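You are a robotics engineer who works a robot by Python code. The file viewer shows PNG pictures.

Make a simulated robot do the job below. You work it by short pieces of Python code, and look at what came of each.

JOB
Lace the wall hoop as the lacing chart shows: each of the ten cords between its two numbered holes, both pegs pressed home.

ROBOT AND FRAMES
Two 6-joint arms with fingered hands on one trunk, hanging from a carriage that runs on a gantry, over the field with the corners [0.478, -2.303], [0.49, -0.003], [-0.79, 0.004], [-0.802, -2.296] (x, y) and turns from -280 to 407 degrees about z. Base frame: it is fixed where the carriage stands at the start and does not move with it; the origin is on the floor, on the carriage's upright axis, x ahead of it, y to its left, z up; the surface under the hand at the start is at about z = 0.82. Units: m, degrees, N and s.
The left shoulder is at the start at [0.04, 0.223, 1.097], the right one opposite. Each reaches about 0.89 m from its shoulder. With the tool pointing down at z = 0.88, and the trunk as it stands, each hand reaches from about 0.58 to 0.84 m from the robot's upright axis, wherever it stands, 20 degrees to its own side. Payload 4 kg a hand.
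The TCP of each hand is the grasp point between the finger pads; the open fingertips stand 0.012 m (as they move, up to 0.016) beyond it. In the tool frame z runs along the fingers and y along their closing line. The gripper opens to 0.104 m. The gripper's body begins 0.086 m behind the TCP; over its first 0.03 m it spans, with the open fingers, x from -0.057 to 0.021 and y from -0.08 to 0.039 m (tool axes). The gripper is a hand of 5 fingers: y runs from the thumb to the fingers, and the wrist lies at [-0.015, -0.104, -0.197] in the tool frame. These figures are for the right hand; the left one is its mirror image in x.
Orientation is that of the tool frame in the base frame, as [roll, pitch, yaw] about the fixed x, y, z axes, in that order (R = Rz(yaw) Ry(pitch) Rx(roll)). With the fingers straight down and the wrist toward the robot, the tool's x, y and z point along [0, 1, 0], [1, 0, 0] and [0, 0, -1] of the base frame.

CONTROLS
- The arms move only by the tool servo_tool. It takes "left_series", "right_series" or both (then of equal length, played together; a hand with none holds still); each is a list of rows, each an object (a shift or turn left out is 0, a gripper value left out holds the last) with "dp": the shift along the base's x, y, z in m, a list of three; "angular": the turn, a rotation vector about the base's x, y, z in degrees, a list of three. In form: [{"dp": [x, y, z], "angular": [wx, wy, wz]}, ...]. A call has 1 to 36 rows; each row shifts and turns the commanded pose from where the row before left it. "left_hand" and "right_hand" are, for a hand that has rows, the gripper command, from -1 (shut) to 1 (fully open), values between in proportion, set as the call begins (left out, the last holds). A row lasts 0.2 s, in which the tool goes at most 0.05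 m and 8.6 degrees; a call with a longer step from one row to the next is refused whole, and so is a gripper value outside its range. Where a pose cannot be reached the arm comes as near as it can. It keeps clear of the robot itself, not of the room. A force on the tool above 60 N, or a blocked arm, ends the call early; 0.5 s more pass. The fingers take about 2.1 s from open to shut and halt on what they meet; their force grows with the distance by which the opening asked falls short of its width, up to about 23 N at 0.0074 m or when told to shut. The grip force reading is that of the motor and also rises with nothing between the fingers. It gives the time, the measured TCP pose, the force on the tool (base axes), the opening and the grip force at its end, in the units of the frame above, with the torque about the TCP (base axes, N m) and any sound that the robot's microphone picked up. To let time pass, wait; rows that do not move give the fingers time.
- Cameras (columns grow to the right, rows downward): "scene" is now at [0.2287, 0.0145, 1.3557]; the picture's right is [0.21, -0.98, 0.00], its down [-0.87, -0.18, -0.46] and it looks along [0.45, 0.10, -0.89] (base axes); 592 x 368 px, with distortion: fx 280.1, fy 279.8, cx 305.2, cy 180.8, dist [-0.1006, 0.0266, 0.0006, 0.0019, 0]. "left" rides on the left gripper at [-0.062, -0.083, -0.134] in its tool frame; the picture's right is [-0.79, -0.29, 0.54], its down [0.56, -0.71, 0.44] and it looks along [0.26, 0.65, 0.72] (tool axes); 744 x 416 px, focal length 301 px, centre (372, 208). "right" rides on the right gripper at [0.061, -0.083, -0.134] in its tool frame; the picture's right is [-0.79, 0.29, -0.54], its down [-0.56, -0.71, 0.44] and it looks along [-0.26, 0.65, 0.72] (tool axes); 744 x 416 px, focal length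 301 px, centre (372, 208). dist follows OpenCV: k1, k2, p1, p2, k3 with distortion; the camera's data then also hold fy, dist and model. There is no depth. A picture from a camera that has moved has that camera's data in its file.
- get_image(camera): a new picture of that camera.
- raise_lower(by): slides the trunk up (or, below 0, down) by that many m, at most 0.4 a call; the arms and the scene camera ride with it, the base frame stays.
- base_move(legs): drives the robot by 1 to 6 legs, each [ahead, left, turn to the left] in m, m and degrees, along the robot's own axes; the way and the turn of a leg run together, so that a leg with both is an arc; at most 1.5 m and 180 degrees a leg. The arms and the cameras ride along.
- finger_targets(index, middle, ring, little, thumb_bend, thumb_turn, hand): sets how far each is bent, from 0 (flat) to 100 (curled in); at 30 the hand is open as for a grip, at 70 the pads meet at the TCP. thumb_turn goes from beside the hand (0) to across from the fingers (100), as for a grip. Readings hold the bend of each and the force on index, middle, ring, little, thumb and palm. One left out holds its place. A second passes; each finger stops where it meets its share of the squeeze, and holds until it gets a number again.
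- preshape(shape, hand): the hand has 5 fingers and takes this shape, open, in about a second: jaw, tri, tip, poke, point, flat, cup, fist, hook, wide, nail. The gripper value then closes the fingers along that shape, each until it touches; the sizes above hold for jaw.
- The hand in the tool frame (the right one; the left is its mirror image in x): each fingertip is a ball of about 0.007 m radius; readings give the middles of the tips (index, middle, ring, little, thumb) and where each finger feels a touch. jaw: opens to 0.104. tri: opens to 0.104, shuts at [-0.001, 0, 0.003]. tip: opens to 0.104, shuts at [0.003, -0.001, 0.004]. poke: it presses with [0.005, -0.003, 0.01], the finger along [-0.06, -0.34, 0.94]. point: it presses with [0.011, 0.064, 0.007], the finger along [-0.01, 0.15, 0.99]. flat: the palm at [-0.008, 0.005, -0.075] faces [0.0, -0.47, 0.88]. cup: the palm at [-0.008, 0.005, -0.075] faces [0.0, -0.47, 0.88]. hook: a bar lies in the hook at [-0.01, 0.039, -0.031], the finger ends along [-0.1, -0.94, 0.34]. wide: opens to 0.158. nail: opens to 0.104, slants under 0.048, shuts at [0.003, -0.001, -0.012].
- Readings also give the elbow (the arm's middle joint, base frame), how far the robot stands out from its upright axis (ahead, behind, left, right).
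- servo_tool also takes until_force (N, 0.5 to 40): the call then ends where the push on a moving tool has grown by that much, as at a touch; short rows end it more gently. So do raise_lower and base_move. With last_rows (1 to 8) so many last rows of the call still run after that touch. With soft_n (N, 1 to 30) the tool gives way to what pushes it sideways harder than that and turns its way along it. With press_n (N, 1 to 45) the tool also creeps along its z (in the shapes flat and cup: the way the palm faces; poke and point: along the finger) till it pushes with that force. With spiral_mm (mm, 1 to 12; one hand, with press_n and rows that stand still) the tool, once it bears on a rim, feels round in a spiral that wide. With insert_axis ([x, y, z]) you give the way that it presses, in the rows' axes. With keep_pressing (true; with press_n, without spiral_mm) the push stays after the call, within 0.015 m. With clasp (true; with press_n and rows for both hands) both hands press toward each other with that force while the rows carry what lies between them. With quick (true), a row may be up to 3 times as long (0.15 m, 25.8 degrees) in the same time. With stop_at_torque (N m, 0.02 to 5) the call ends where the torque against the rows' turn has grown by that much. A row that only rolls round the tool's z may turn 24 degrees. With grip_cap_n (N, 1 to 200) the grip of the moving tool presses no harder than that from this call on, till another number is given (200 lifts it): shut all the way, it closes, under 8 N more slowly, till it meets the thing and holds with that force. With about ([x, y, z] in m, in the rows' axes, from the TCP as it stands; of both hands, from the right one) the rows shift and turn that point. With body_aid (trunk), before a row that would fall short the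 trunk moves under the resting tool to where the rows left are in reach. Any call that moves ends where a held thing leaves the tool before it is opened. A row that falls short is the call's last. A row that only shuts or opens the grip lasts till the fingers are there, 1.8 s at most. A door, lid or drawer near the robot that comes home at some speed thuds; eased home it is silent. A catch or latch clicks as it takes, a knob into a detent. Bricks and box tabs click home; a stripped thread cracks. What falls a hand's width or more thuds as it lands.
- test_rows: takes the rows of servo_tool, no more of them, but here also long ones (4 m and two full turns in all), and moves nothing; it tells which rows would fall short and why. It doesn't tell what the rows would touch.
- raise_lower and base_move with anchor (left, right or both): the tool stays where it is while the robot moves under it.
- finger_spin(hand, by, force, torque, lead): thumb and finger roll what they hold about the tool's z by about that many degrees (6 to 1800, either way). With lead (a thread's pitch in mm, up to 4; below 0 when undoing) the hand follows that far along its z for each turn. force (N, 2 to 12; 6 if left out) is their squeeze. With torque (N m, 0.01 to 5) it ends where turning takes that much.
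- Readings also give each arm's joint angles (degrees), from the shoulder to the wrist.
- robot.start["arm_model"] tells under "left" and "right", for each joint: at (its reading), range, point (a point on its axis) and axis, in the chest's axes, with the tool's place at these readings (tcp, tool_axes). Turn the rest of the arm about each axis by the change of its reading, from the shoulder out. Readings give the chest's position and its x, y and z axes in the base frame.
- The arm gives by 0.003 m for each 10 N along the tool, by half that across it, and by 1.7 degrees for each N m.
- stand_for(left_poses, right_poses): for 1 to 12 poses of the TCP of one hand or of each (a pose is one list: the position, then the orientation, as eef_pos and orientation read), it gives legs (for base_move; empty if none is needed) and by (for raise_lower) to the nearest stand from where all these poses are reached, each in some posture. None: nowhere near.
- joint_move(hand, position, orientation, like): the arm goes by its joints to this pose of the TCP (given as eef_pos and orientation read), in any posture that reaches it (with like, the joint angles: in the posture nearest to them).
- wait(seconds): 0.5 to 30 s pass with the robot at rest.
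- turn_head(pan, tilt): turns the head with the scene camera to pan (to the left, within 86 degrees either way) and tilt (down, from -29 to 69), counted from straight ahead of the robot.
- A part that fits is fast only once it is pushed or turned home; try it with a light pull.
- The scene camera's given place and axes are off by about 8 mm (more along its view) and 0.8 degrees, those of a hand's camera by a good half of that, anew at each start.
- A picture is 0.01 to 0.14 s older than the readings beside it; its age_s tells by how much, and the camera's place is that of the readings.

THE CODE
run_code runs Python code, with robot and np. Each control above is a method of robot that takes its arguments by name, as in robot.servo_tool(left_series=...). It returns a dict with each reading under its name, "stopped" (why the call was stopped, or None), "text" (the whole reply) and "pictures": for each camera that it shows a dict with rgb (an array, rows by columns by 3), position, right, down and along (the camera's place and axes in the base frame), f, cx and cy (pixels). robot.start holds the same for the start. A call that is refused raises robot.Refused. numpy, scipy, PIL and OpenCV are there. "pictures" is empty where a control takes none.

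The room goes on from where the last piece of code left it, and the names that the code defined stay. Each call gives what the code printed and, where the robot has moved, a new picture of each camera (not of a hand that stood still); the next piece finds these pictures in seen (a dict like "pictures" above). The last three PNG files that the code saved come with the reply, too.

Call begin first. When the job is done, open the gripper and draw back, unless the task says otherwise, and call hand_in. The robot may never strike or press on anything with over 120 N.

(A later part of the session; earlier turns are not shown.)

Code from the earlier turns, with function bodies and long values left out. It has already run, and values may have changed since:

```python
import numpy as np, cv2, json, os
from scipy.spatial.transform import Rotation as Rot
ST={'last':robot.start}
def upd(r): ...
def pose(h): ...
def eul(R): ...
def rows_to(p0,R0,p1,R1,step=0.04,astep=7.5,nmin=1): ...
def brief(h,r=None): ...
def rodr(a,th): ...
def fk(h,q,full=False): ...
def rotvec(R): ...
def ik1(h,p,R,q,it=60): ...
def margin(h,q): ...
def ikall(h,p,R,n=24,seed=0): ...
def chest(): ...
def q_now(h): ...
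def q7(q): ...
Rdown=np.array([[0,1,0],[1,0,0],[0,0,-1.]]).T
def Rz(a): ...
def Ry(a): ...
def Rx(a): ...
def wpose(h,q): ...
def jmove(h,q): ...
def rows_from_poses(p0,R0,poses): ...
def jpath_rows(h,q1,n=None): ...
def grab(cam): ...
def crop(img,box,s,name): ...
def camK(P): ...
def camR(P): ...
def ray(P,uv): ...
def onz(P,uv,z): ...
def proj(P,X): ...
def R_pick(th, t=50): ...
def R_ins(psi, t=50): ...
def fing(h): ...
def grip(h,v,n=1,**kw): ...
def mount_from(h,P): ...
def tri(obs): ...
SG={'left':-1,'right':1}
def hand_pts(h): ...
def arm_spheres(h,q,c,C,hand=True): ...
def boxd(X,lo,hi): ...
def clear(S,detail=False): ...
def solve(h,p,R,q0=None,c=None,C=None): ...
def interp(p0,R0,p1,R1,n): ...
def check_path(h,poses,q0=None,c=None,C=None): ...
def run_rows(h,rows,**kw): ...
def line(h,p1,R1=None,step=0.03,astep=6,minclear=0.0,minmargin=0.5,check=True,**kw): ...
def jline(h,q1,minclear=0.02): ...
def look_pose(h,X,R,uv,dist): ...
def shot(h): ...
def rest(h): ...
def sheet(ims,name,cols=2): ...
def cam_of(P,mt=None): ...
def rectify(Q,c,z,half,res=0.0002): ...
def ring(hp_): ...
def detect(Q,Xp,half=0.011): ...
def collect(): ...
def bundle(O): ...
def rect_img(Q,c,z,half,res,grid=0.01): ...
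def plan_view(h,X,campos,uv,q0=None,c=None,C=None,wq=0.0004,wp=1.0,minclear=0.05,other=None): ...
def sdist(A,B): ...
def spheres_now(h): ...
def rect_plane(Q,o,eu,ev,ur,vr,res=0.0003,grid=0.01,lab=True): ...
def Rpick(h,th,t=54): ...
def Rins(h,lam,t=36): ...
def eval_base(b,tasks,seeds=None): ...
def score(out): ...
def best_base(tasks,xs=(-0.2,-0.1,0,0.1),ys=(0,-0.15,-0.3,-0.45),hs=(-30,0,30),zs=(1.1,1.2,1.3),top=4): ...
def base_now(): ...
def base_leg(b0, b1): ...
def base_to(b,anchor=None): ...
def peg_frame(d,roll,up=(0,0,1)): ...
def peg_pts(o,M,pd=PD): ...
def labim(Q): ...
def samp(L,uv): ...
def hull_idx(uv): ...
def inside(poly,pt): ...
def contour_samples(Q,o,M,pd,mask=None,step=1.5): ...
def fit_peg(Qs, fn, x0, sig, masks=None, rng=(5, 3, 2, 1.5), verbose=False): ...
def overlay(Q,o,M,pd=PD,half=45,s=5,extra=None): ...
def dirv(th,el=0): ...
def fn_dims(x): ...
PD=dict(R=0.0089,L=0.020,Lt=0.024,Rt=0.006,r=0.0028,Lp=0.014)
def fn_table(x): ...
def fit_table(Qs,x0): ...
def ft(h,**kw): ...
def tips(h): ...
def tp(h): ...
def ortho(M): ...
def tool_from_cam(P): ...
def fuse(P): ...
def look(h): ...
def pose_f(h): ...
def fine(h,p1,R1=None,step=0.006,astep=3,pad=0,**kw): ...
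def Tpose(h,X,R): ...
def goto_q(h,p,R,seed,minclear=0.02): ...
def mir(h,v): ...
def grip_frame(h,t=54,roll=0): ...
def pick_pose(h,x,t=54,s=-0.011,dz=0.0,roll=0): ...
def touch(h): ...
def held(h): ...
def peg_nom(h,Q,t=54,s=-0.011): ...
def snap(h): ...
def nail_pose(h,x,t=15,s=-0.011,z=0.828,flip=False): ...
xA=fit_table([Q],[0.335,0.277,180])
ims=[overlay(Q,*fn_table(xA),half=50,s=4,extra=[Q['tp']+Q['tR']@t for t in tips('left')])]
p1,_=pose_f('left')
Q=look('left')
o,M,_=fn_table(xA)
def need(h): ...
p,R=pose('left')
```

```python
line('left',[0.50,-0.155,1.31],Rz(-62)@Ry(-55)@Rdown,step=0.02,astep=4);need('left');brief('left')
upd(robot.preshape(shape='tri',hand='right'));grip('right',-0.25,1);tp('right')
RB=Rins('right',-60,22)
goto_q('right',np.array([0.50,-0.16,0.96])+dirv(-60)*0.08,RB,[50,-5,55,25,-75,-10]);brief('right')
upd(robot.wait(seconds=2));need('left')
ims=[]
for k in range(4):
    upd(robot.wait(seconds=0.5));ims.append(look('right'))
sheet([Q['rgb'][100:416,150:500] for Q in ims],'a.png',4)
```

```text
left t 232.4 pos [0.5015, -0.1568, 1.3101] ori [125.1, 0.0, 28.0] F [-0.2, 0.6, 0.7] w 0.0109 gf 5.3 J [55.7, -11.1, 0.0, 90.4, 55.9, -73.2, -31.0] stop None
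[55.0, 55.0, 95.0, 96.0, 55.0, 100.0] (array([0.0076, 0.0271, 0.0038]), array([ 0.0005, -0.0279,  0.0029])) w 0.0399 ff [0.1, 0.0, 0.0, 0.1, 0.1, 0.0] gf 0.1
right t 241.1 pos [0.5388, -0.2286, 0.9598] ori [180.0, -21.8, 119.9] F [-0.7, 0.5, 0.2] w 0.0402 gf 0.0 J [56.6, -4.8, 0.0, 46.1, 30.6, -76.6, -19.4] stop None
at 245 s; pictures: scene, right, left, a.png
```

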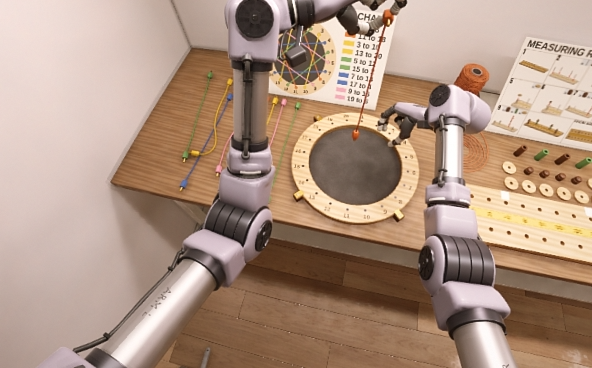

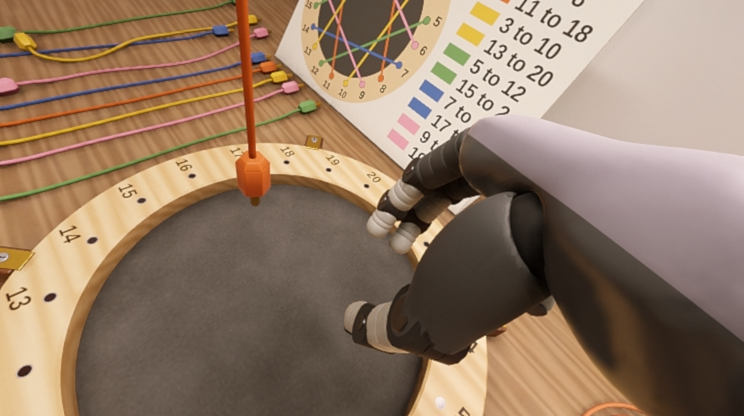

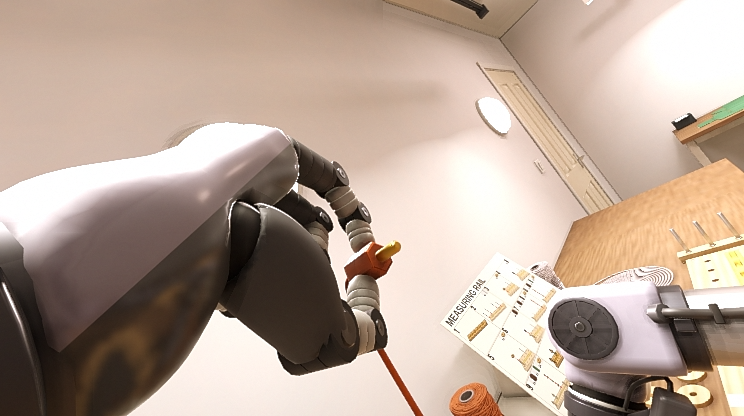

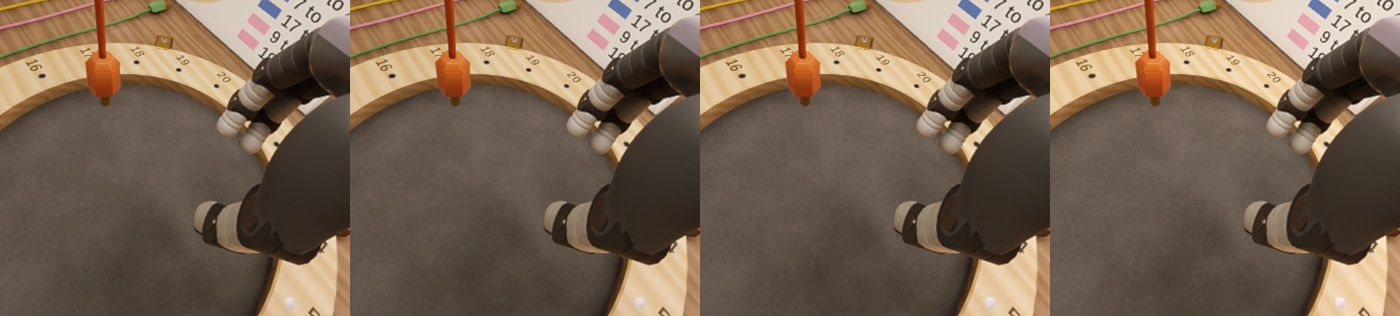

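```python
def fn_free(x):
    d=np.array([x[3],x[4],-1.]);return np.array(x[:3]),peg_frame(d,x[5]),PD
def fit_free(Qs,x0,sig=(0.01,0.01,0.01,0.05,0.05,30),rolls=(0,20,40),masks=None,rng=(6,4,2.5,1.5)):
    best=None
    for rl in rolls:
        x,info=fit_peg(Qs,fn_free,list(x0[:5])+[x0[5]+rl],sig,masks=masks,rng=rng)
        sc=info['inl']-info['med']
        if best is None or sc>best[0]: best=(sc,x,info)
    return best[1],best[2]
Q1=ims[-1];v=ray(Q1,(254,176))[0];X=Q1['position']+v*0.178+[0,0,-0.011]
x1,info=fit_free([Q1],list(X)+[0,0,0]);print(x1,info)
GM={h:mir(h,[0.001,0.0,0.0035]) for h in SG}
def air_pose(h,x,lam,t=22,s=-0.0125):
    R=Rins(h,lam,t);return np.array(x[:3])+[0,0,-s]-R@GM[h],R
p,R=air_pose('right',x1,-60)
fine('right',p+dirv(-60)*0.03,R,step=0.015,pad=2);Q2=look('right')
x2,info=fit_free([Q2],x1,rolls=(0,));print(x2,info)
x3,info=fit_free([Q1,Q2],x2,rolls=(0,));print(x3,info)
sheet([overlay(Q,*fn_free(x3),half=45,s=5) for Q in(Q1,Q2)],'a.png');tp('left')
```

```text
[ 0.514  -0.1434  0.9582 -0.0725 -0.044  -2.0934] {'n': 89, 'med': 0.05, 'inl': 1.0, 'sd': array([0.0005, 0.001 , 0.0013, 0.0129, 0.0206, 2.3906])}
[ 0.5116 -0.1437  0.9579 -0.0716 -0.0287 -3.3575] {'n': 69, 'med': 0.03, 'inl': 1.0, 'sd': array([0.0007, 0.0006, 0.0018, 0.0191, 0.0199, 1.8125])}
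[ 0.5146 -0.1416  0.9558 -0.0956 -0.0748 -2.7708] {'n': 162, 'med': 0.22, 'inl': 0.91, 'sd': array([0.0002, 0.0003, 0.0004, 0.0127, 0.0161, 1.8494])}
[74.0, 100.0, 100.0, 100.0, 50.0, 100.0] (array([-0.0071,  0.0103, -0.012 ]), array([-0.0005, -0.0151, -0.0129])) w 0.0109 ff [4.1, 0.0, 0.1, 0.0, 4.4, 0.0] gf 4.7
at 247 s; pictures: scene, right, a.png
```

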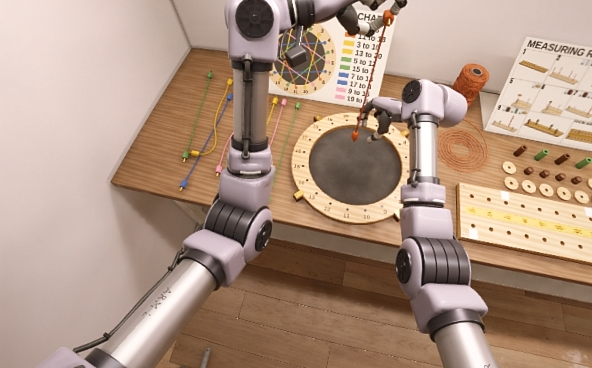

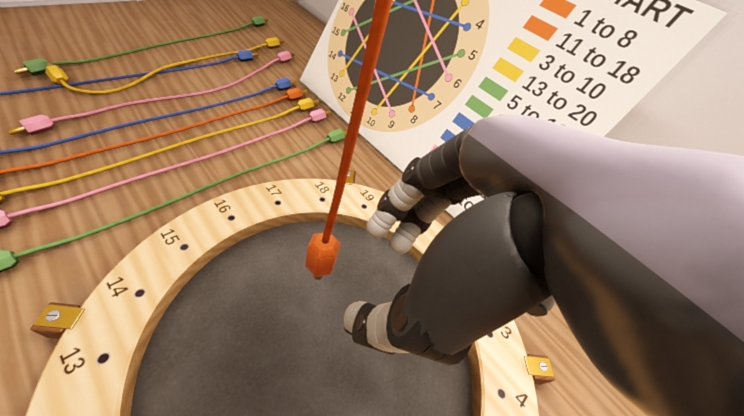

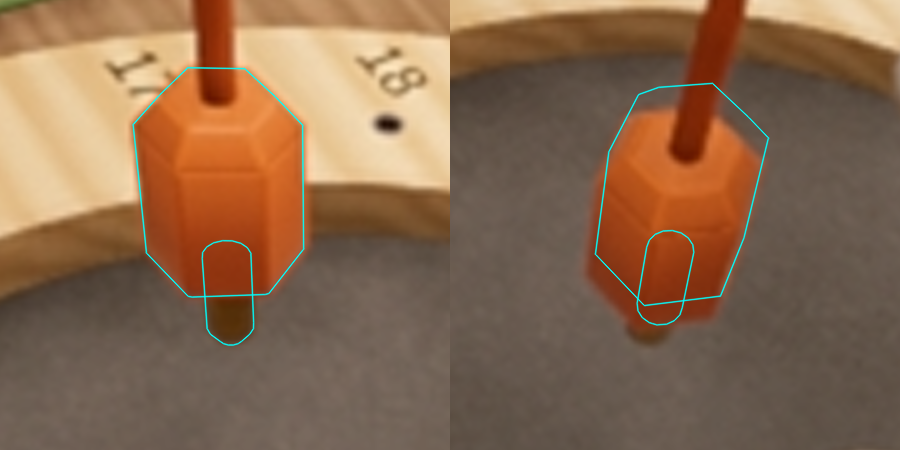

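```python
rest('right');Q=look('right');x,info=fit_free([Q],x2,rolls=(0,));print(x,info['med'],info['inl'])
p,R=air_pose('right',x,-60)
fine('right',p,R,step=0.008,pad=3);Q=look('right')
xx,info=fit_free([Q],x,rolls=(0,),sig=(0.003,0.003,0.002,0.03,0.03,20));print(xx,info['med'],info['inl'])
print('peg mid in tool',Q['tR'].T@(xx[:3]+[0,0,0.0125]-Q['tp']),tips('right'))
sheet([overlay(Q,*fn_free(xx),half=60,s=5)],'a.png',1);tp('left')
```

```text
[ 0.5113 -0.1439  0.9588 -0.0509 -0.0054 -3.7281] 0.04 1.0
[ 0.5108 -0.1439  0.9584 -0.0403 -0.028  -2.9228] 0.02 1.0
peg mid in tool [-0.0012 -0.0008  0.0048] (array([0.0076, 0.0271, 0.0038]), array([ 0.0005, -0.0279,  0.0029]))
[74.0, 100.0, 100.0, 100.0, 50.0, 100.0] (array([-0.0071,  0.0103, -0.012 ]), array([-0.0014, -0.0157, -0.0129])) w 0.0109 ff [4.2, 0.0, 0.0, 0.0, 4.4, 0.1] gf 4.8
at 249 s; pictures: scene, right, a.png
```

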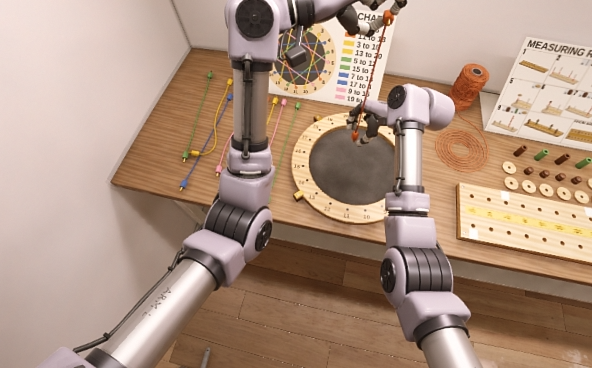

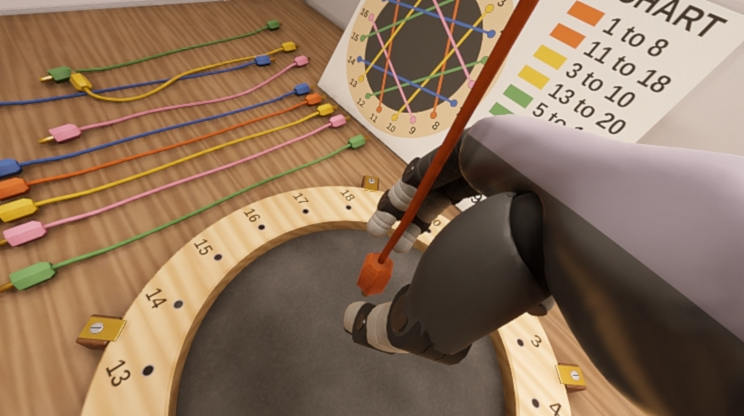

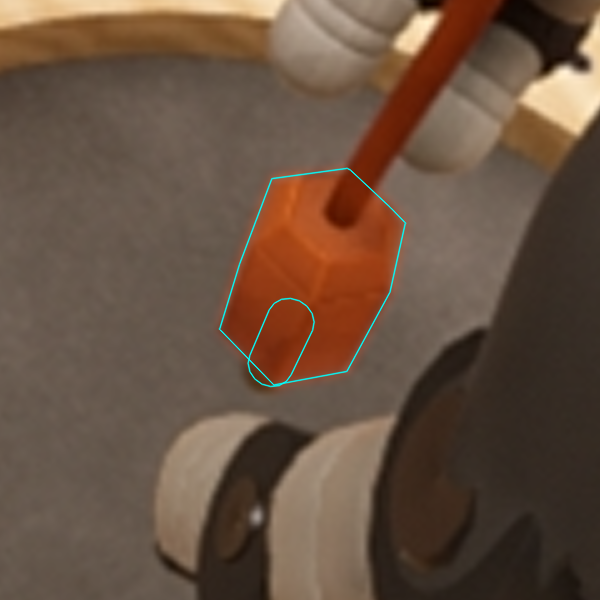

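```python
def tp3(h):
    r=ST['last'];t=np.array(r[h+'_fingertips']);print(h,'w',r[h+'_grip_width'],'ff',[r[h+'_finger forces'][i] for i in(0,1,4)],'gf',r[h+'_gripper_force'],'tips',(t[[0,1,4]]*1000).round(1).tolist(),touch(h))
grip('right',-0.55,1);r=grip('right',-1,4,grip_cap_n=8);tp3('right')
Q=look('right');ims=[overlay(Q,*fn_free(xx),half=50,s=5)]
r=upd(robot.wait(seconds=2));tp3('right');Q=look('right');ims.append(overlay(Q,*fn_free(xx),half=50,s=5))
sheet(ims,'a.png',2)
```

```text
right w 0.0095 ff [2.9, 4.7, 7.3] gf 8.1 tips [[5.9, 11.5, 4.0], [-11.1, 12.9, 4.7], [0.2, -11.2, 2.9]] ['right_touch: [[0.004, 0.007, 0.0021], [-0.0072, 0.0083, 0.0036], -, -, [-0.002, -0.0058, 0.0027]]']
right w 0.0095 ff [2.9, 4.8, 7.3] gf 7.8 tips [[5.9, 11.5, 4.0], [-11.1, 12.9, 4.7], [0.2, -11.2, 2.9]] ['right_touch: [[0.0032, 0.0077, 0.0022], [-0.0074, 0.0086, 0.004], -, -, [-0.0016, -0.0065, 0.0035]]']
at 255 s; pictures: scene, right, a.png
```

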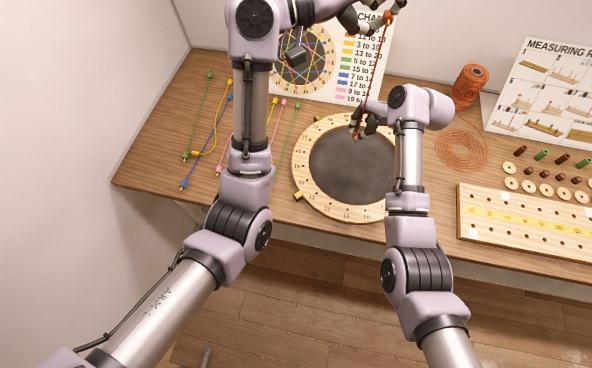

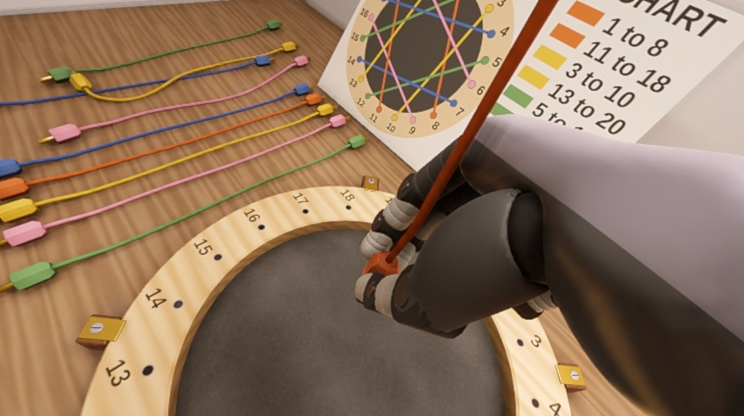

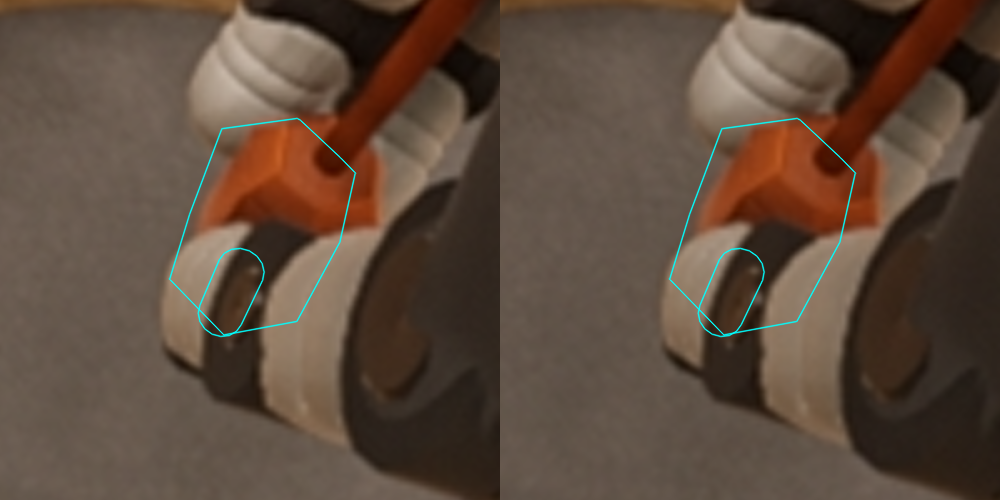

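```python
def iksol(h,p,R,seed):
    q,e=solve(h,p,R,np.array(seed,float))
    if e>1e-3 or margin(h,q)<1: raise Exception('no ik %s %s %s'%(h,q,e))
    return q
def both_check(way,q0=None,n=12):
    c,C=chest();qa=q0 or {h:q_now(h) for h in SG};out=[]
    for w in way:
        qb={h:np.array(w.get(h,qa[h]),float) for h in SG};d=[];cl=[];sep=[]
        for t in np.linspace(0,1,n)[1:]:
            q={h:qa[h]+(qb[h]-qa[h])*t for h in SG};S={h:arm_spheres(h,q[h],c,C) for h in SG}
            d.append(sdist(S['left'],S['right']));cl.append(min(clear(S[h]) for h in SG));sep.append(np.linalg.norm(fk('left',q['left'])[0]-fk('right',q['right'])[0]))
        out.append((round(min(d),3),round(min(cl),3),round(max(sep),3),round(sep[-1],3)));qa=qb
    return out
def both_go(w,speed=3.0):
    c,C=chest();q0={h:q_now(h) for h in w}
    n=int(max(2,max(np.abs(np.array(w[h])-q0[h]).max() for h in w)/speed+1))
    while True:
        rows={}
        for h in w:
            u=np.linspace(0,1,n+1);P=[wpose(h,q0[h]+(np.array(w[h])-q0[h])*t) for t in u]
            rows[h]=[{'dp':(b[0]-a[0]).tolist(),'angular':np.degrees(rotvec(b[1]@a[1].T)).tolist()} for a,b in zip(P,P[1:])]
        if max(np.linalg.norm(x['dp']) for h in w for x in rows[h])<0.03 and max(np.linalg.norm(x['angular']) for h in w for x in rows[h])<8: break
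        n+=2
    for i in range(0,n,36):
        r=upd(robot.servo_tool(**{h+'_series':rows[h][i:i+36] for h in w}))
        if r['stopped']: print('STOPPED',r['stopped']);return r
    for h in w:
        if np.abs(q_now(h)-w[h]).max()>4: print('posture differs',h,q_now(h),w[h])
    return r
W=[{'left':iksol('left',[0.50,-0.02,1.16],Rz(-50)@Ry(-45)@Rdown,q_now('left')),'right':iksol('right',[0.52,-0.22,1.12],Rz(50)@Ry(-40)@Rdown,q_now('right'))},
   {'left':iksol('left',[0.48,-0.04,1.06],Rz(-55)@Ry(-20)@Rdown,q_now('left')),'right':iksol('right',[0.53,-0.13,1.31],Rpick('right',35,54),[80,-8,65,60,-100,100])}]
print(W,both_check(W))
```

```text
[{'left': array([ 38.9951,   3.7893,  99.5828,  56.707 , -71.0054, -31.908 ]), 'right': array([ 40.7137,  -0.4038,  91.8344,  51.309 , -72.0123, -36.4109])}, {'left': array([ 41.3199,  -5.464 ,  90.6738,  37.917 , -90.4248, -37.5448]), 'right': array([  76.8703,   -8.8609,   64.8717,   55.6777, -101.5242, -103.1941])}] [(np.float64(0.115), np.float64(0.181), np.float64(0.31), np.float64(0.205)), (np.float64(0.12), np.float64(0.227), np.float64(0.27), np.float64(0.27))]
at 255 s; pictures: none, as the robot has not moved
```

```python
p,R=pose('left');line('left',p+[0,0.02,-0.05]);need('left');need('right')
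for w in W:
    both_go(w);need('left');need('right');tp3('right')
tp('left')
```

```text
right w 0.0082 ff [3.0, 4.5, 6.9] gf 7.9 tips [[5.9, 11.5, 4.0], [-11.1, 12.9, 4.7], [0.2, -11.2, 2.9]] ['right_touch: [[0.0035, 0.0068, 0.0022], [-0.0087, 0.008, 0.0044], -, -, [-0.0021, -0.0064, 0.0032]]']
right w 0.0082 ff [3.0, 4.6, 7.0] gf 8.1 tips [[5.9, 11.5, 4.0], [-11.1, 12.9, 4.7], [0.2, -11.2, 2.9]] ['right_touch: [[0.0033, 0.0068, 0.0019], [-0.0082, 0.0088, 0.0032], -, -, [-0.0018, -0.0058, 0.003]]']
[74.0, 100.0, 100.0, 100.0, 50.0, 100.0] (array([-0.007 ,  0.0108, -0.0114]), array([-0.0002, -0.0146, -0.0124])) w 0.0105 ff [3.9, 0.0, 0.0, 0.0, 4.0, 0.0] gf 4.7
at 263 s; pictures: scene, right, left
```

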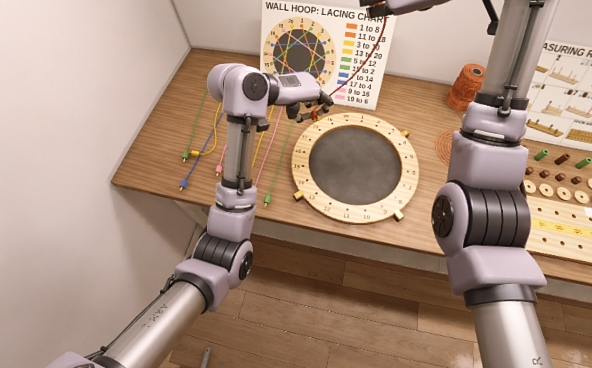

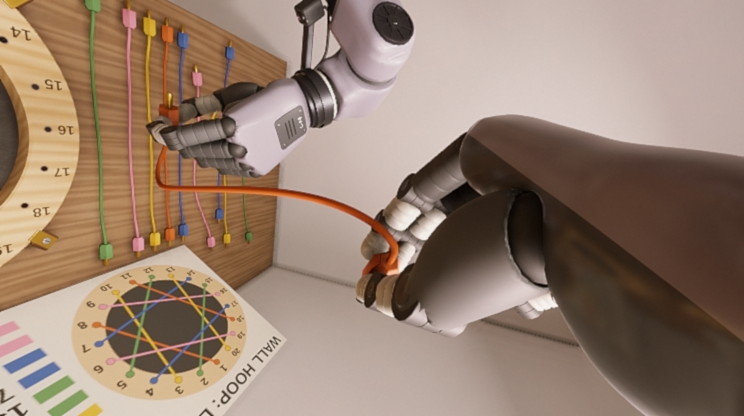

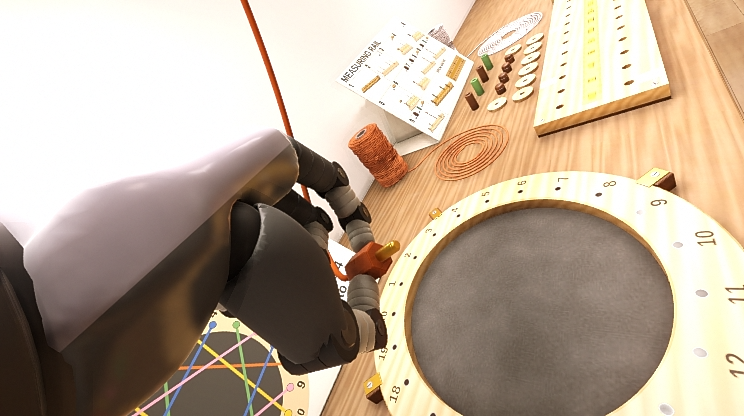

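```python
line('left',[0.47,-0.115,1.02],step=0.015);need('right')
grip('left',-0.3,2,grip_cap_n=200);tp('left')
p,R=pose('left');line('left',p+[-0.01,0.07,0.01],step=0.02)
upd(robot.preshape(shape='tri',hand='left'));grip('left',-0.25,1)
goto_q('left',np.array([0.50,-0.14,0.975])+dirv(60)*0.08,Rins('left',60,22),[55,-5,50,30,-76,-19]);need('right');brief('left')
upd(robot.wait(seconds=2))
ims=[]
for k in range(3):
    upd(robot.wait(seconds=0.5));ims.append(look('left'))
sheet([Q['rgb'][50:366,300:650] for Q in ims],'a.png',3)
```

```text
[67.0, 93.0, 95.0, 96.0, 46.0, 100.0] (array([-0.0078,  0.0253, -0.0119]), array([-0.0003, -0.0254, -0.0135])) w 0.036 ff [0.1, 0.0, 0.0, 0.0, 0.1, 0.0] gf 0.0
left t 273.9 pos [0.5394, -0.0701, 0.9751] ori [179.9, 22.2, 60.3] F [0.6, 0.3, 0.0] w 0.039 gf 0.1 J [57.7, -8.6, 0.0, 46.4, 27.4, -76.4, -15.8] stop None
at 277 s; pictures: scene, left, a.png
```

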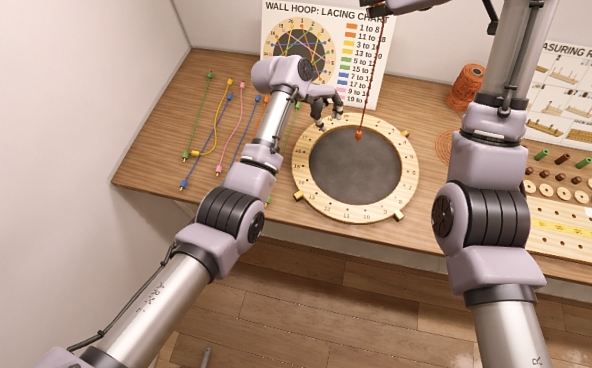

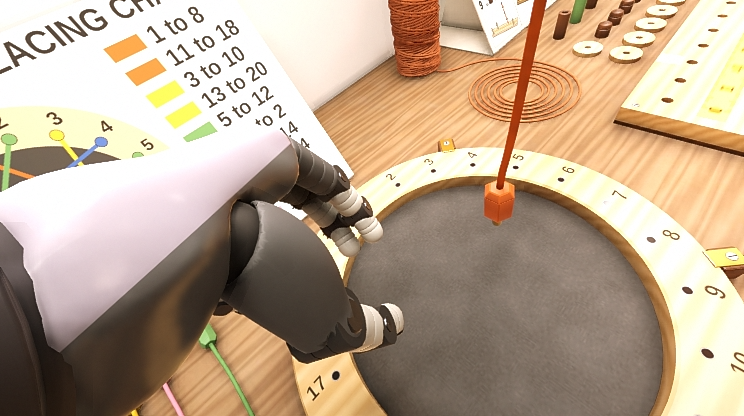

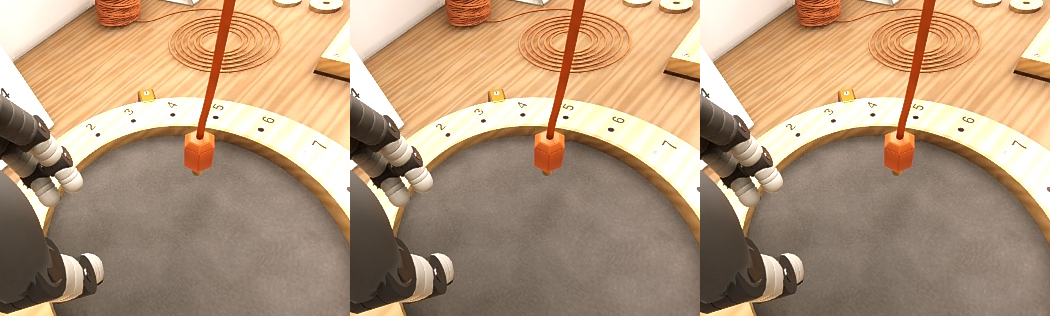

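```python
def cmask(rgb,col):
    hsv=cv2.cvtColor(rgb.astype(np.float32)/255,cv2.COLOR_RGB2HSV);H_,S_,V_=hsv[...,0],hsv[...,1],hsv[...,2]
    m={'orange':((H_<28)|(H_>358))&(S_>0.58)&(V_>0.25),'yellow':(H_>36)&(H_<64)&(S_>0.6)&(V_>0.3),'green':(H_>70)&(H_<150)&(S_>0.25)&(V_>0.15),
       'blue':(H_>195)&(H_<255)&(S_>0.25)&(V_>0.15),'pink':((H_>320)|(H_<2))&(S_>0.2)&(V_>0.35)}[col]
    return m.astype(np.uint8)
def find_hanging(Q,col,Xg,rad=70):
    m=cv2.morphologyEx(cmask(Q['rgb'],col),cv2.MORPH_CLOSE,np.ones((3,3),np.uint8));u=proj(Q,Xg)[0]
    D=cv2.distanceTransform(m,cv2.DIST_L2,5);yy,xx=np.mgrid[:D.shape[0],:D.shape[1]]
    D=D*(np.hypot(xx-u[0],yy-u[1])<rad);k=D>0.85*D.max();c=np.array([xx[k].mean()+0.5,yy[k].mean()+0.5])
    v=ray(Q,c)[0];dist=0.0085*Q['f']/D.max()/(v@Q['along'])
    X=Q['position']+v*dist;best=None
    dz=(Xg[2]-Q['position'][2])/v[2]
    for dd in(dist,dz):
        x,info=fit_free([Q],list(Q['position']+v*dd+[0,0,-0.0115])+[0,0,0]);sc=info['inl']-info['med']
        if best is None or sc>best[0]: best=(sc,x,info)
    return best[1],best[2]
def air_approach(h,col,Xg,lam,t=22,s=-0.0125):
    Q=look(h);x,info=find_hanging(Q,col,np.array(Xg));print('far',x,info['med'],info['inl']);ims=[overlay(Q,*fn_free(x),half=45,s=3)]
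    if info['med']>0.15 or info['inl']<0.85: sheet(ims,'a.png',1);raise Exception('poor fit')
    p,R=air_pose(h,x,lam,t,s)
    ck=check_path(h,[(p,R)]);assert ck['margin']>1.5 and ck['err']<1e-3,ck
    fine(h,p+dirv(lam)*0.025,R,step=0.015,pad=4);Q=look(h)
    x,info=fit_free([Q],x,rolls=(0,20,40));print('mid',x,info['med'],info['inl']);ims.append(overlay(Q,*fn_free(x),half=45,s=3))
    if info['med']>0.15 or info['inl']<0.85: sheet(ims,'a.png',2);raise Exception('poor fit')
    p,R=air_pose(h,x,lam,t,s)
    for k in range(3):
        fine(h,p,R,step=0.008,pad=3);Q=look(h)
        x,info=fit_free([Q],x,rolls=(0,),sig=(0.003,0.003,0.002,0.03,0.03,20))
        p,R=air_pose(h,x,lam,t,s);e=p-Q['tp'];print('near',x,info['med'],info['inl'],'err',e*1000)
        if np.abs(e).max()<0.0017: break
    ims.append(overlay(Q,*fn_free(x),half=45,s=3));return x,ims,info,e
def air_close(h,x,ims,F=8):
    grip(h,-0.55,1);grip(h,-1,5,grip_cap_n=F);tp3(h);Q=look(h);ims.append(overlay(Q,*fn_free(x),half=45,s=3));sheet(ims,'a.png',4)
    ff=ST['last'][h+'_finger forces'];assert held(h) and min(ff[0],ff[1])>0.8,'not three contacts'
x,ims,info,e=air_approach('left','orange',[0.50,-0.15,0.975],60)
air_close('left',x,ims)
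```

```text
far [ 0.5084 -0.1518  0.9685 -0.0205 -0.0889 29.6707] 0.03 1.0
mid [ 0.5084 -0.1513  0.9689 -0.0252 -0.0859 31.9004] 0.02 1.0
near [ 0.5085 -0.1523  0.9682 -0.0245 -0.0833 29.4602] 0.07 1.0 err [-0.0666  0.5577 -1.2203]
left w 0.0053 ff [0.9, 4.8, 4.5] gf 7.7 tips [[-6.2, 1.8, 1.8], [10.7, 9.0, 2.8], [-1.0, -7.8, 2.7]] ['left_touch: [[0.0004, 0.0047, -0.003], [0.0084, 0.0079, 0.0055], -, -, [0.0023, -0.0063, 0.0039]]']
Traceback (most recent call last):
  File "code52", line 37, in <module>
    air_close('left',x,ims)
    ~~~~~~~~~^^^^^^^^^^^^^^
  File "code52", line 35, in air_close
    ff=ST['last'][h+'_finger forces'];assert held(h) and min(ff[0],ff[1])>0.8,'not three contacts'
                                             ^^^^^^^^^^^^^^^^^^^^^^^^^^^^^^^^
AssertionError: not three contacts
at 284 s; pictures: scene, left, a.png
```

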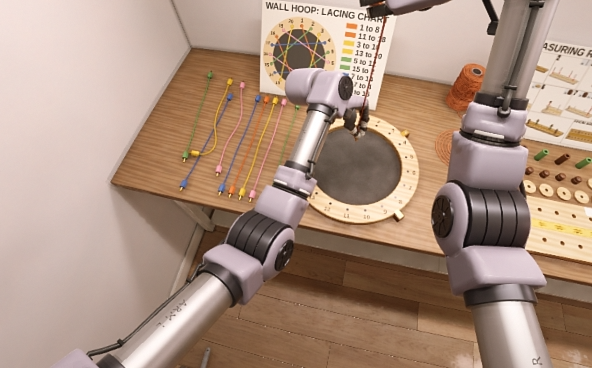

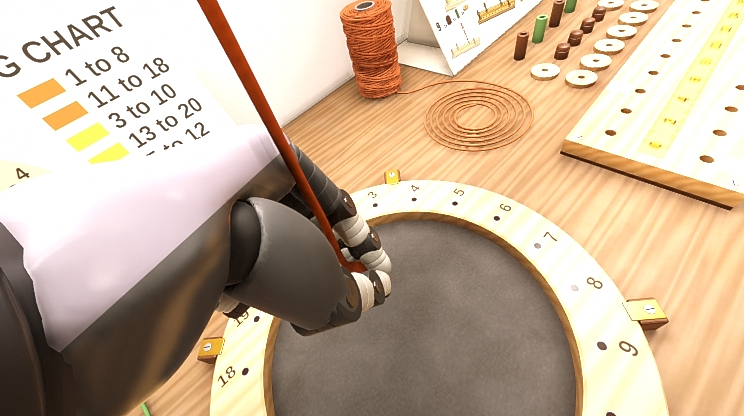

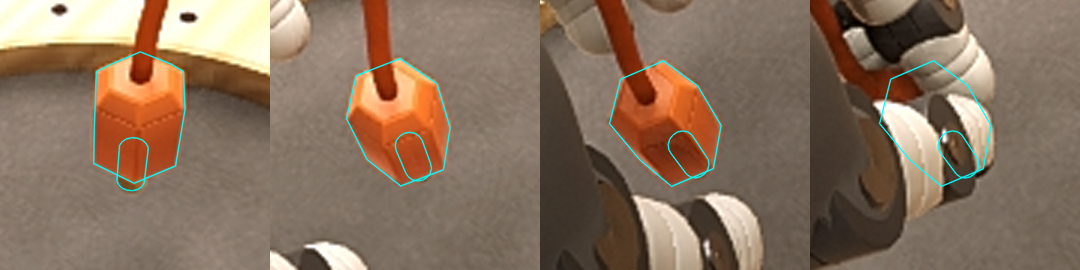

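```python
grip('left',-0.25,2,grip_cap_n=200)
p,R=pose('left');line('left',p+dirv(60)*0.04,step=0.01);upd(robot.wait(seconds=3));need('right')
def vert_heading(x):
    M=fn_free(x)[1];return np.degrees(np.arctan2(M[1,0],M[0,0]))
def best_lam(h,x,lo=35,hi=80):
    L=np.arange(lo,hi+1)*-SG[h];e=(L+SG[h]*90-vert_heading(x)+30)%60-30
    k=np.argmin(np.abs(e)+0.02*np.abs(np.abs(L)-55));return float(L[k]),float(e[k])
def air_pose(h,x,lam,t=19,s=-0.0105):
    d=np.array([x[3],x[4],-1.]);d/=np.linalg.norm(d);ax=np.cross([0,0,-1.],d)
    R=Rot.from_rotvec(ax).as_matrix()@Rins(h,lam,t);return np.array(x[:3])+d*s-R@GM[h],R
Q=look('left');x,info=find_hanging(Q,'orange',np.array([0.508,-0.152,0.98]));print(x,info,best_lam('left',x,30,90))
for lam in(30,40,60,80,90):
    p,R=air_pose('left',x,lam);print(lam,check_path('left',[(p,R)]))
sheet([overlay(Q,*fn_free(x),half=45,s=4)],'a.png',1)
```

```text
[ 0.5057 -0.1458  0.9695 -0.0424 -0.0722 34.0096] {'n': 65, 'med': 0.07, 'inl': 1.0, 'sd': array([0.0005, 0.0007, 0.0023, 0.0338, 0.0272, 1.9861])} (86.0, 0.10986325291901267)
30 {'q': array([ 77.7463, -11.7894,   8.004 ,  40.9623, -75.4527, -46.7404]), 'margin': np.float64(6.0), 'clear': np.float64(0.179), 'jump': np.float64(41.2), 'err': np.float64(0.0239)}
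40 {'q': array([ 66.1266, -13.0481,  30.6231,  35.2171, -78.7911, -32.4297]), 'margin': np.float64(10.0), 'clear': np.float64(0.177), 'jump': np.float64(20.0), 'err': np.float64(0.0)}
60 {'q': array([ 51.6752, -16.905 ,  56.8304,  20.2656, -79.3905,  -9.6662]), 'margin': np.float64(6.1), 'clear': np.float64(0.176), 'jump': np.float64(7.6), 'err': np.float64(0.0)}
80 {'q': array([ 44.7925, -22.1766,  66.3272,   2.7157, -75.6766,   9.1141]), 'margin': np.float64(0.8), 'clear': np.float64(0.175), 'jump': np.float64(21.5), 'err': np.float64(0.0)}
90 {'q': array([ 42.5981, -25.0426,  68.0507,  -6.8866, -73.6071,  18.7281]), 'margin': np.float64(-2.0), 'clear': np.float64(0.175), 'jump': np.float64(31.1), 'err': np.float64(0.0)}
at 290 s; pictures: scene, left, a.png
```

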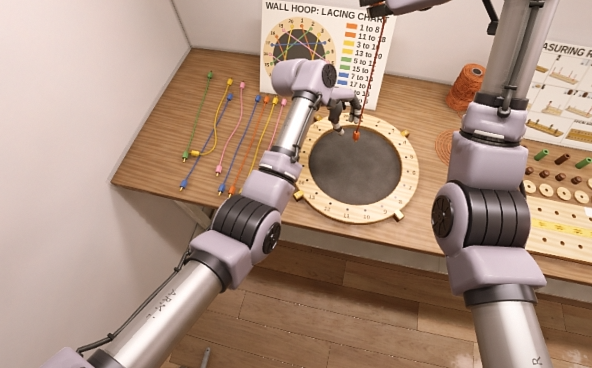

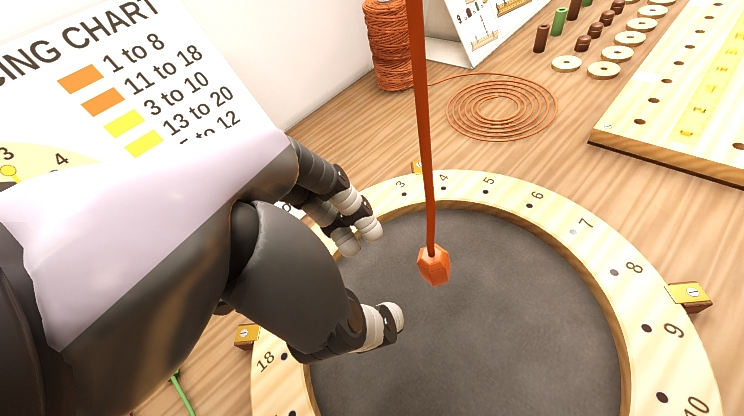

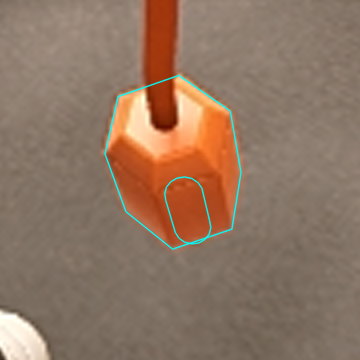

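```python
def yaw_hand(h,a):
    p,R=pose(h);g=p+R@GM[h];R1=Rz(a)@R
    return line(h,g-R1@GM[h],R1,astep=2,minmargin=2)
def air_approach(h,col,Xg,t=19,s=-0.0105,lam=None):
    Q=look(h);x,info=find_hanging(Q,col,np.array(Xg));ims=[overlay(Q,*fn_free(x),half=45,s=3)]
    if lam is None: lam,e=best_lam(h,x,42,72)
    print('far',x,info['med'],info['inl'],'lam',lam,best_lam(h,x,42,72))
    if info['med']>0.15 or info['inl']<0.85: sheet(ims,'a.png',1);raise Exception('poor fit')
    p,R=air_pose(h,x,lam,t,s)
    ck=check_path(h,[(p,R)]);assert ck['margin']>1.5 and ck['err']<1e-3,ck
    fine(h,p+dirv(lam)*0.03,R,step=0.015,pad=4);Q=look(h)
    x,info=fit_free([Q],x,rolls=(0,20,40));print('mid',x,info['med'],info['inl']);ims.append(overlay(Q,*fn_free(x),half=45,s=3))
    if info['med']>0.15 or info['inl']<0.85: sheet(ims,'a.png',2);raise Exception('poor fit')
    p,R=air_pose(h,x,lam,t,s)
    for k in range(3):
        fine(h,p,R,step=0.008,pad=3);Q=look(h)
        x,info=fit_free([Q],x,rolls=(0,),sig=(0.003,0.003,0.002,0.03,0.03,20))
        p,_=air_pose(h,x,lam,t,s);e=p-Q['tp'];print('near',x,info['med'],info['inl'],'err',e*1000)
        if np.abs(e).max()<0.0015: break
    ims.append(overlay(Q,*fn_free(x),half=45,s=3));return x,ims,info,e
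yaw_hand('right',20);brief('right');upd(robot.wait(seconds=4));tp3('right')
x,ims,info,e=air_approach('left','orange',[0.51,-0.155,0.98])
sheet(ims,'a.png',3)
```

```text
Traceback (most recent call last):
  File "code54", line 22, in <module>
    yaw_hand('right',20);brief('right');upd(robot.wait(seconds=4));tp3('right')
    ~~~~~~~~^^^^^^^^^^^^
  File "code54", line 4, in yaw_hand
    return line(h,g-R1@GM[h],R1,astep=2,minmargin=2)
  File "code16", line 56, in line
    if ck['err']>1e-3 or ck['margin']<minmargin or ck['clear']<minclear or ck['jump']>30: raise Exception('bad path %s'%ck)
                                                                                          ^^^^^^^^^^^^^^^^^^^^^^^^^^^^^^^^^
Exception: bad path {'q': array([  98.6251,   -5.2733,   18.0198,   65.7784, -103.8949, -133.446 ]), 'margin': np.float64(10.8), 'clear': np.float64(0.361), 'jump': np.float64(12.7), 'err': np.float64(0.0207)}
at 290 s; pictures: none, as the robot has not moved
```

```python
p,R=pose('left');line('left',p+[-0.02,0.05,0.0],step=0.02)
p,R=pose('right');line('right',p+[-0.04,0.012,0],Rz(18)@R,step=0.006,astep=2,minmargin=2);brief('right')
upd(robot.wait(seconds=5));tp3('right')
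x,ims,info,e=air_approach('left','orange',[0.47,-0.145,0.98])
sheet(ims,'a.png',3)
```

```text
right t 293.6 pos [0.4895, -0.1191, 1.3106] ori [180.0, 54.0, -127.2] F [0.6, 0.3, 0.3] w 0.0093 gf 8.1 J [79.8, -7.3, 0.0, 59.1, 68.9, -110.8, -111.0] stop None
right w 0.0092 ff [3.1, 5.0, 7.0] gf 8.1 tips [[5.8, 11.7, 3.9], [-9.4, 12.9, 4.2], [-0.3, -10.8, 2.9]] ['right_touch: [[0.0032, 0.0067, 0.002], [-0.0078, 0.0085, 0.0038], -, -, [-0.002, -0.0064, 0.0037]]']
far [ 0.4789 -0.1439  0.9689 -0.0096 -0.0697 14.2773] 0.01 1.0 lam 46.0 (46.0, 0.3123079518056642)
mid [ 0.4789 -0.1437  0.9698 -0.0079 -0.08   15.0178] 0.01 1.0
near [ 0.479  -0.1438  0.969   0.0083 -0.083  14.4379] 0.04 1.0 err [-0.3078  0.1545 -0.1225]
at 302 s; pictures: scene, right, left, a.png
```

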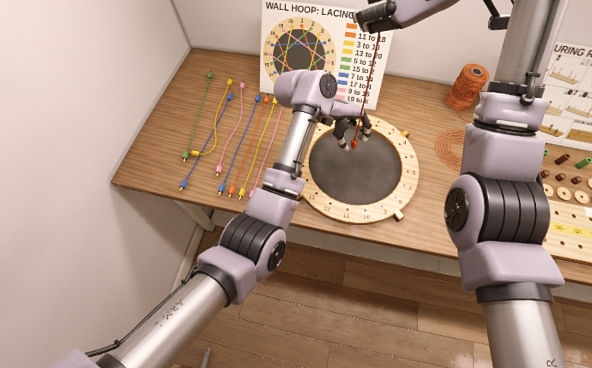

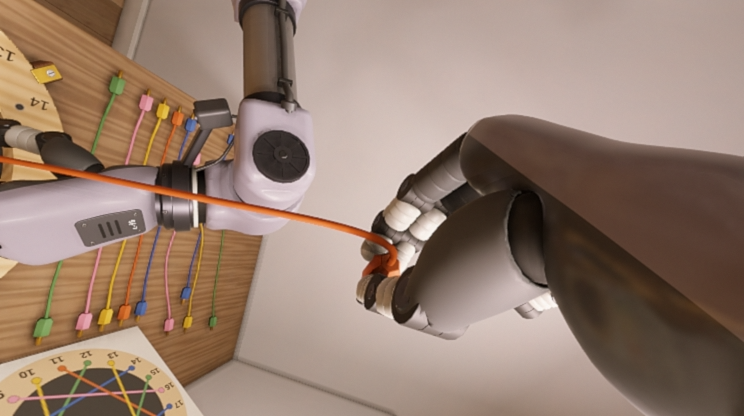

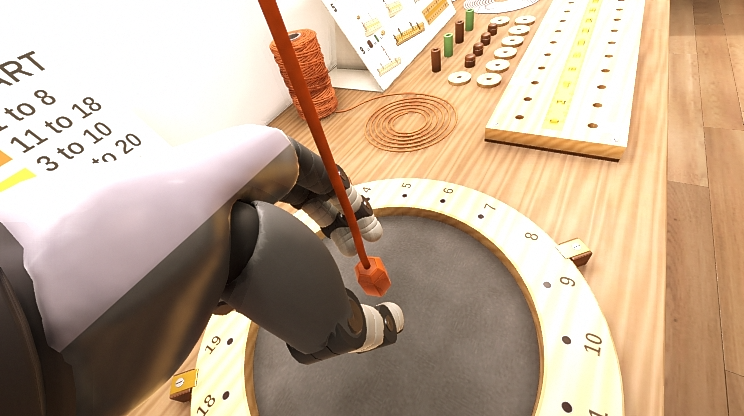

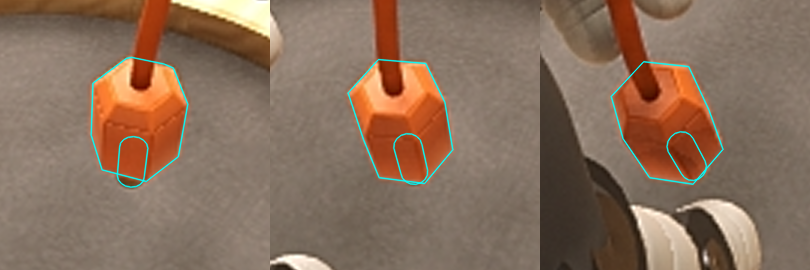

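```python
air_close('left',x,ims)
upd(robot.wait(seconds=2));tp3('left')
```

```text
left w 0.0067 ff [5.7, 1.9, 7.0] gf 8.0 tips [[-6.5, 11.5, 4.4], [9.8, 5.9, 3.1], [0.9, -13.0, 2.4]] ['left_touch: [[-0.0053, 0.007, 0.0035], [0.006, 0.0034, 0.0043], -, -, [-0.0018, -0.0075, 0.0031]]']
left w 0.0048 ff [6.7, 1.0, 7.5] gf 8.1 tips [[-5.6, 12.2, 5.0], [11.0, 6.9, 2.6], [-0.6, -12.8, 3.7]] ['left_touch: [[-0.0052, 0.0073, 0.0039], [0.0062, 0.0011, 0.0051], -, -, [-0.0013, -0.0083, 0.0033]]']
at 308 s; pictures: scene, left, a.png
```

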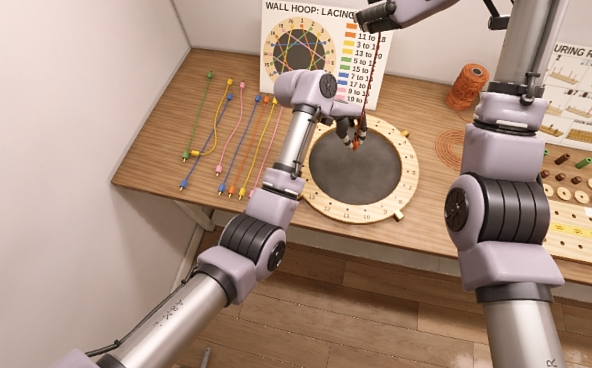

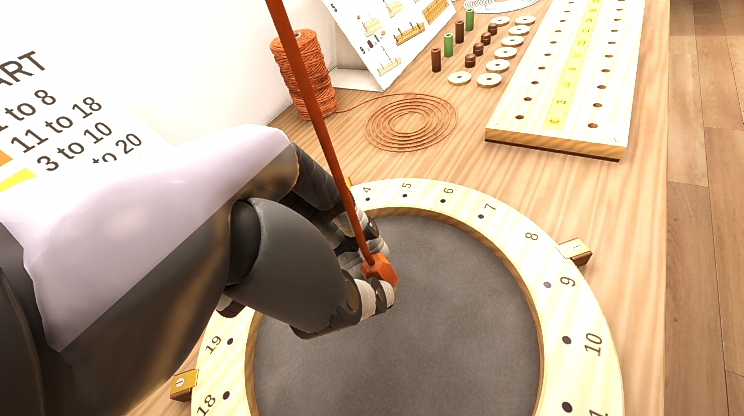

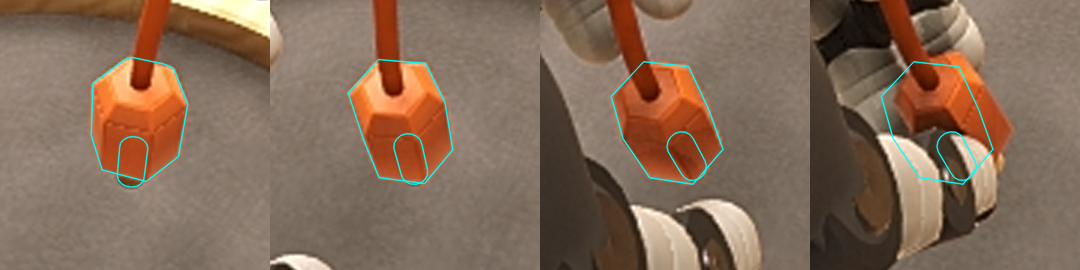

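```python
W=[{'left':iksol('left',[0.48,-0.06,1.04],Rins('left',60,19),q_now('left')),'right':iksol('right',[0.50,-0.22,1.15],Rz(50)@Ry(-40)@Rdown,[45,0,90,50,-72,-36])},
   {'right':iksol('right',[0.49,-0.20,0.94],Rins('right',-70,19),[45,-10,65,20,-75,-5])}]
print(W,both_check(W))
for w in W:
    both_go(w);tp3('left');tp3('right')
rest('left');QR=look('right');QL=look('left')
```

```text
[{'left': array([ 47.8033, -11.4198,  77.8826,  21.0773, -95.972 ,  -9.1126]), 'right': array([ 40.5036,  -0.6568,  98.4212,  49.6528, -76.0912, -31.3114])}, {'right': array([ 39.8603, -12.1601,  72.2393,  14.9419, -79.6307,  -6.8354])}] [(np.float64(0.075), np.float64(0.183), np.float64(0.303), np.float64(0.195)), (np.float64(0.108), np.float64(0.136), np.float64(0.185), np.float64(0.172))]
left w 0.0053 ff [7.5, 0.6, 7.7] gf 8.0 tips [[-6.2, 11.5, 5.2], [9.7, 6.4, 3.4], [-0.5, -14.1, 2.6]] ['left_touch: [[-0.0051, 0.0069, 0.0034], [0.0066, 0.0021, 0.005], -, -, [-0.0015, -0.0084, 0.0039]]']
right w 0.0074 ff [2.7, 5.4, 7.3] gf 8.0 tips [[5.4, 9.7, 4.1], [-10.0, 11.7, 3.8], [-1.2, -12.7, 2.6]] ['right_touch: [[0.0031, 0.006, 0.0019], [-0.0082, 0.0088, 0.0039], -, -, [-0.0027, -0.0072, 0.003]]']
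left w 0.0053 ff [7.5, 0.6, 7.7] gf 8.0 tips [[-6.2, 11.5, 5.2], [9.7, 6.4, 3.4], [-0.5, -14.1, 2.6]] ['left_touch: [[-0.0047, 0.007, 0.0047], [0.0061, 0.0016, 0.0055], -, -, [-0.0012, -0.0076, 0.0041]]']
right w 0.0082 ff [3.6, 5.3, 7.8] gf 8.0 tips [[5.8, 9.8, 2.2], [-10.0, 11.7, 3.8], [0.4, -11.3, 3.4]] ['right_touch: [[0.0024, 0.0056, 0.0018], [-0.0083, 0.0083, 0.0038], -, -, [-0.0023, -0.0063, 0.0036]]']
at 317 s; pictures: scene, right, left
```

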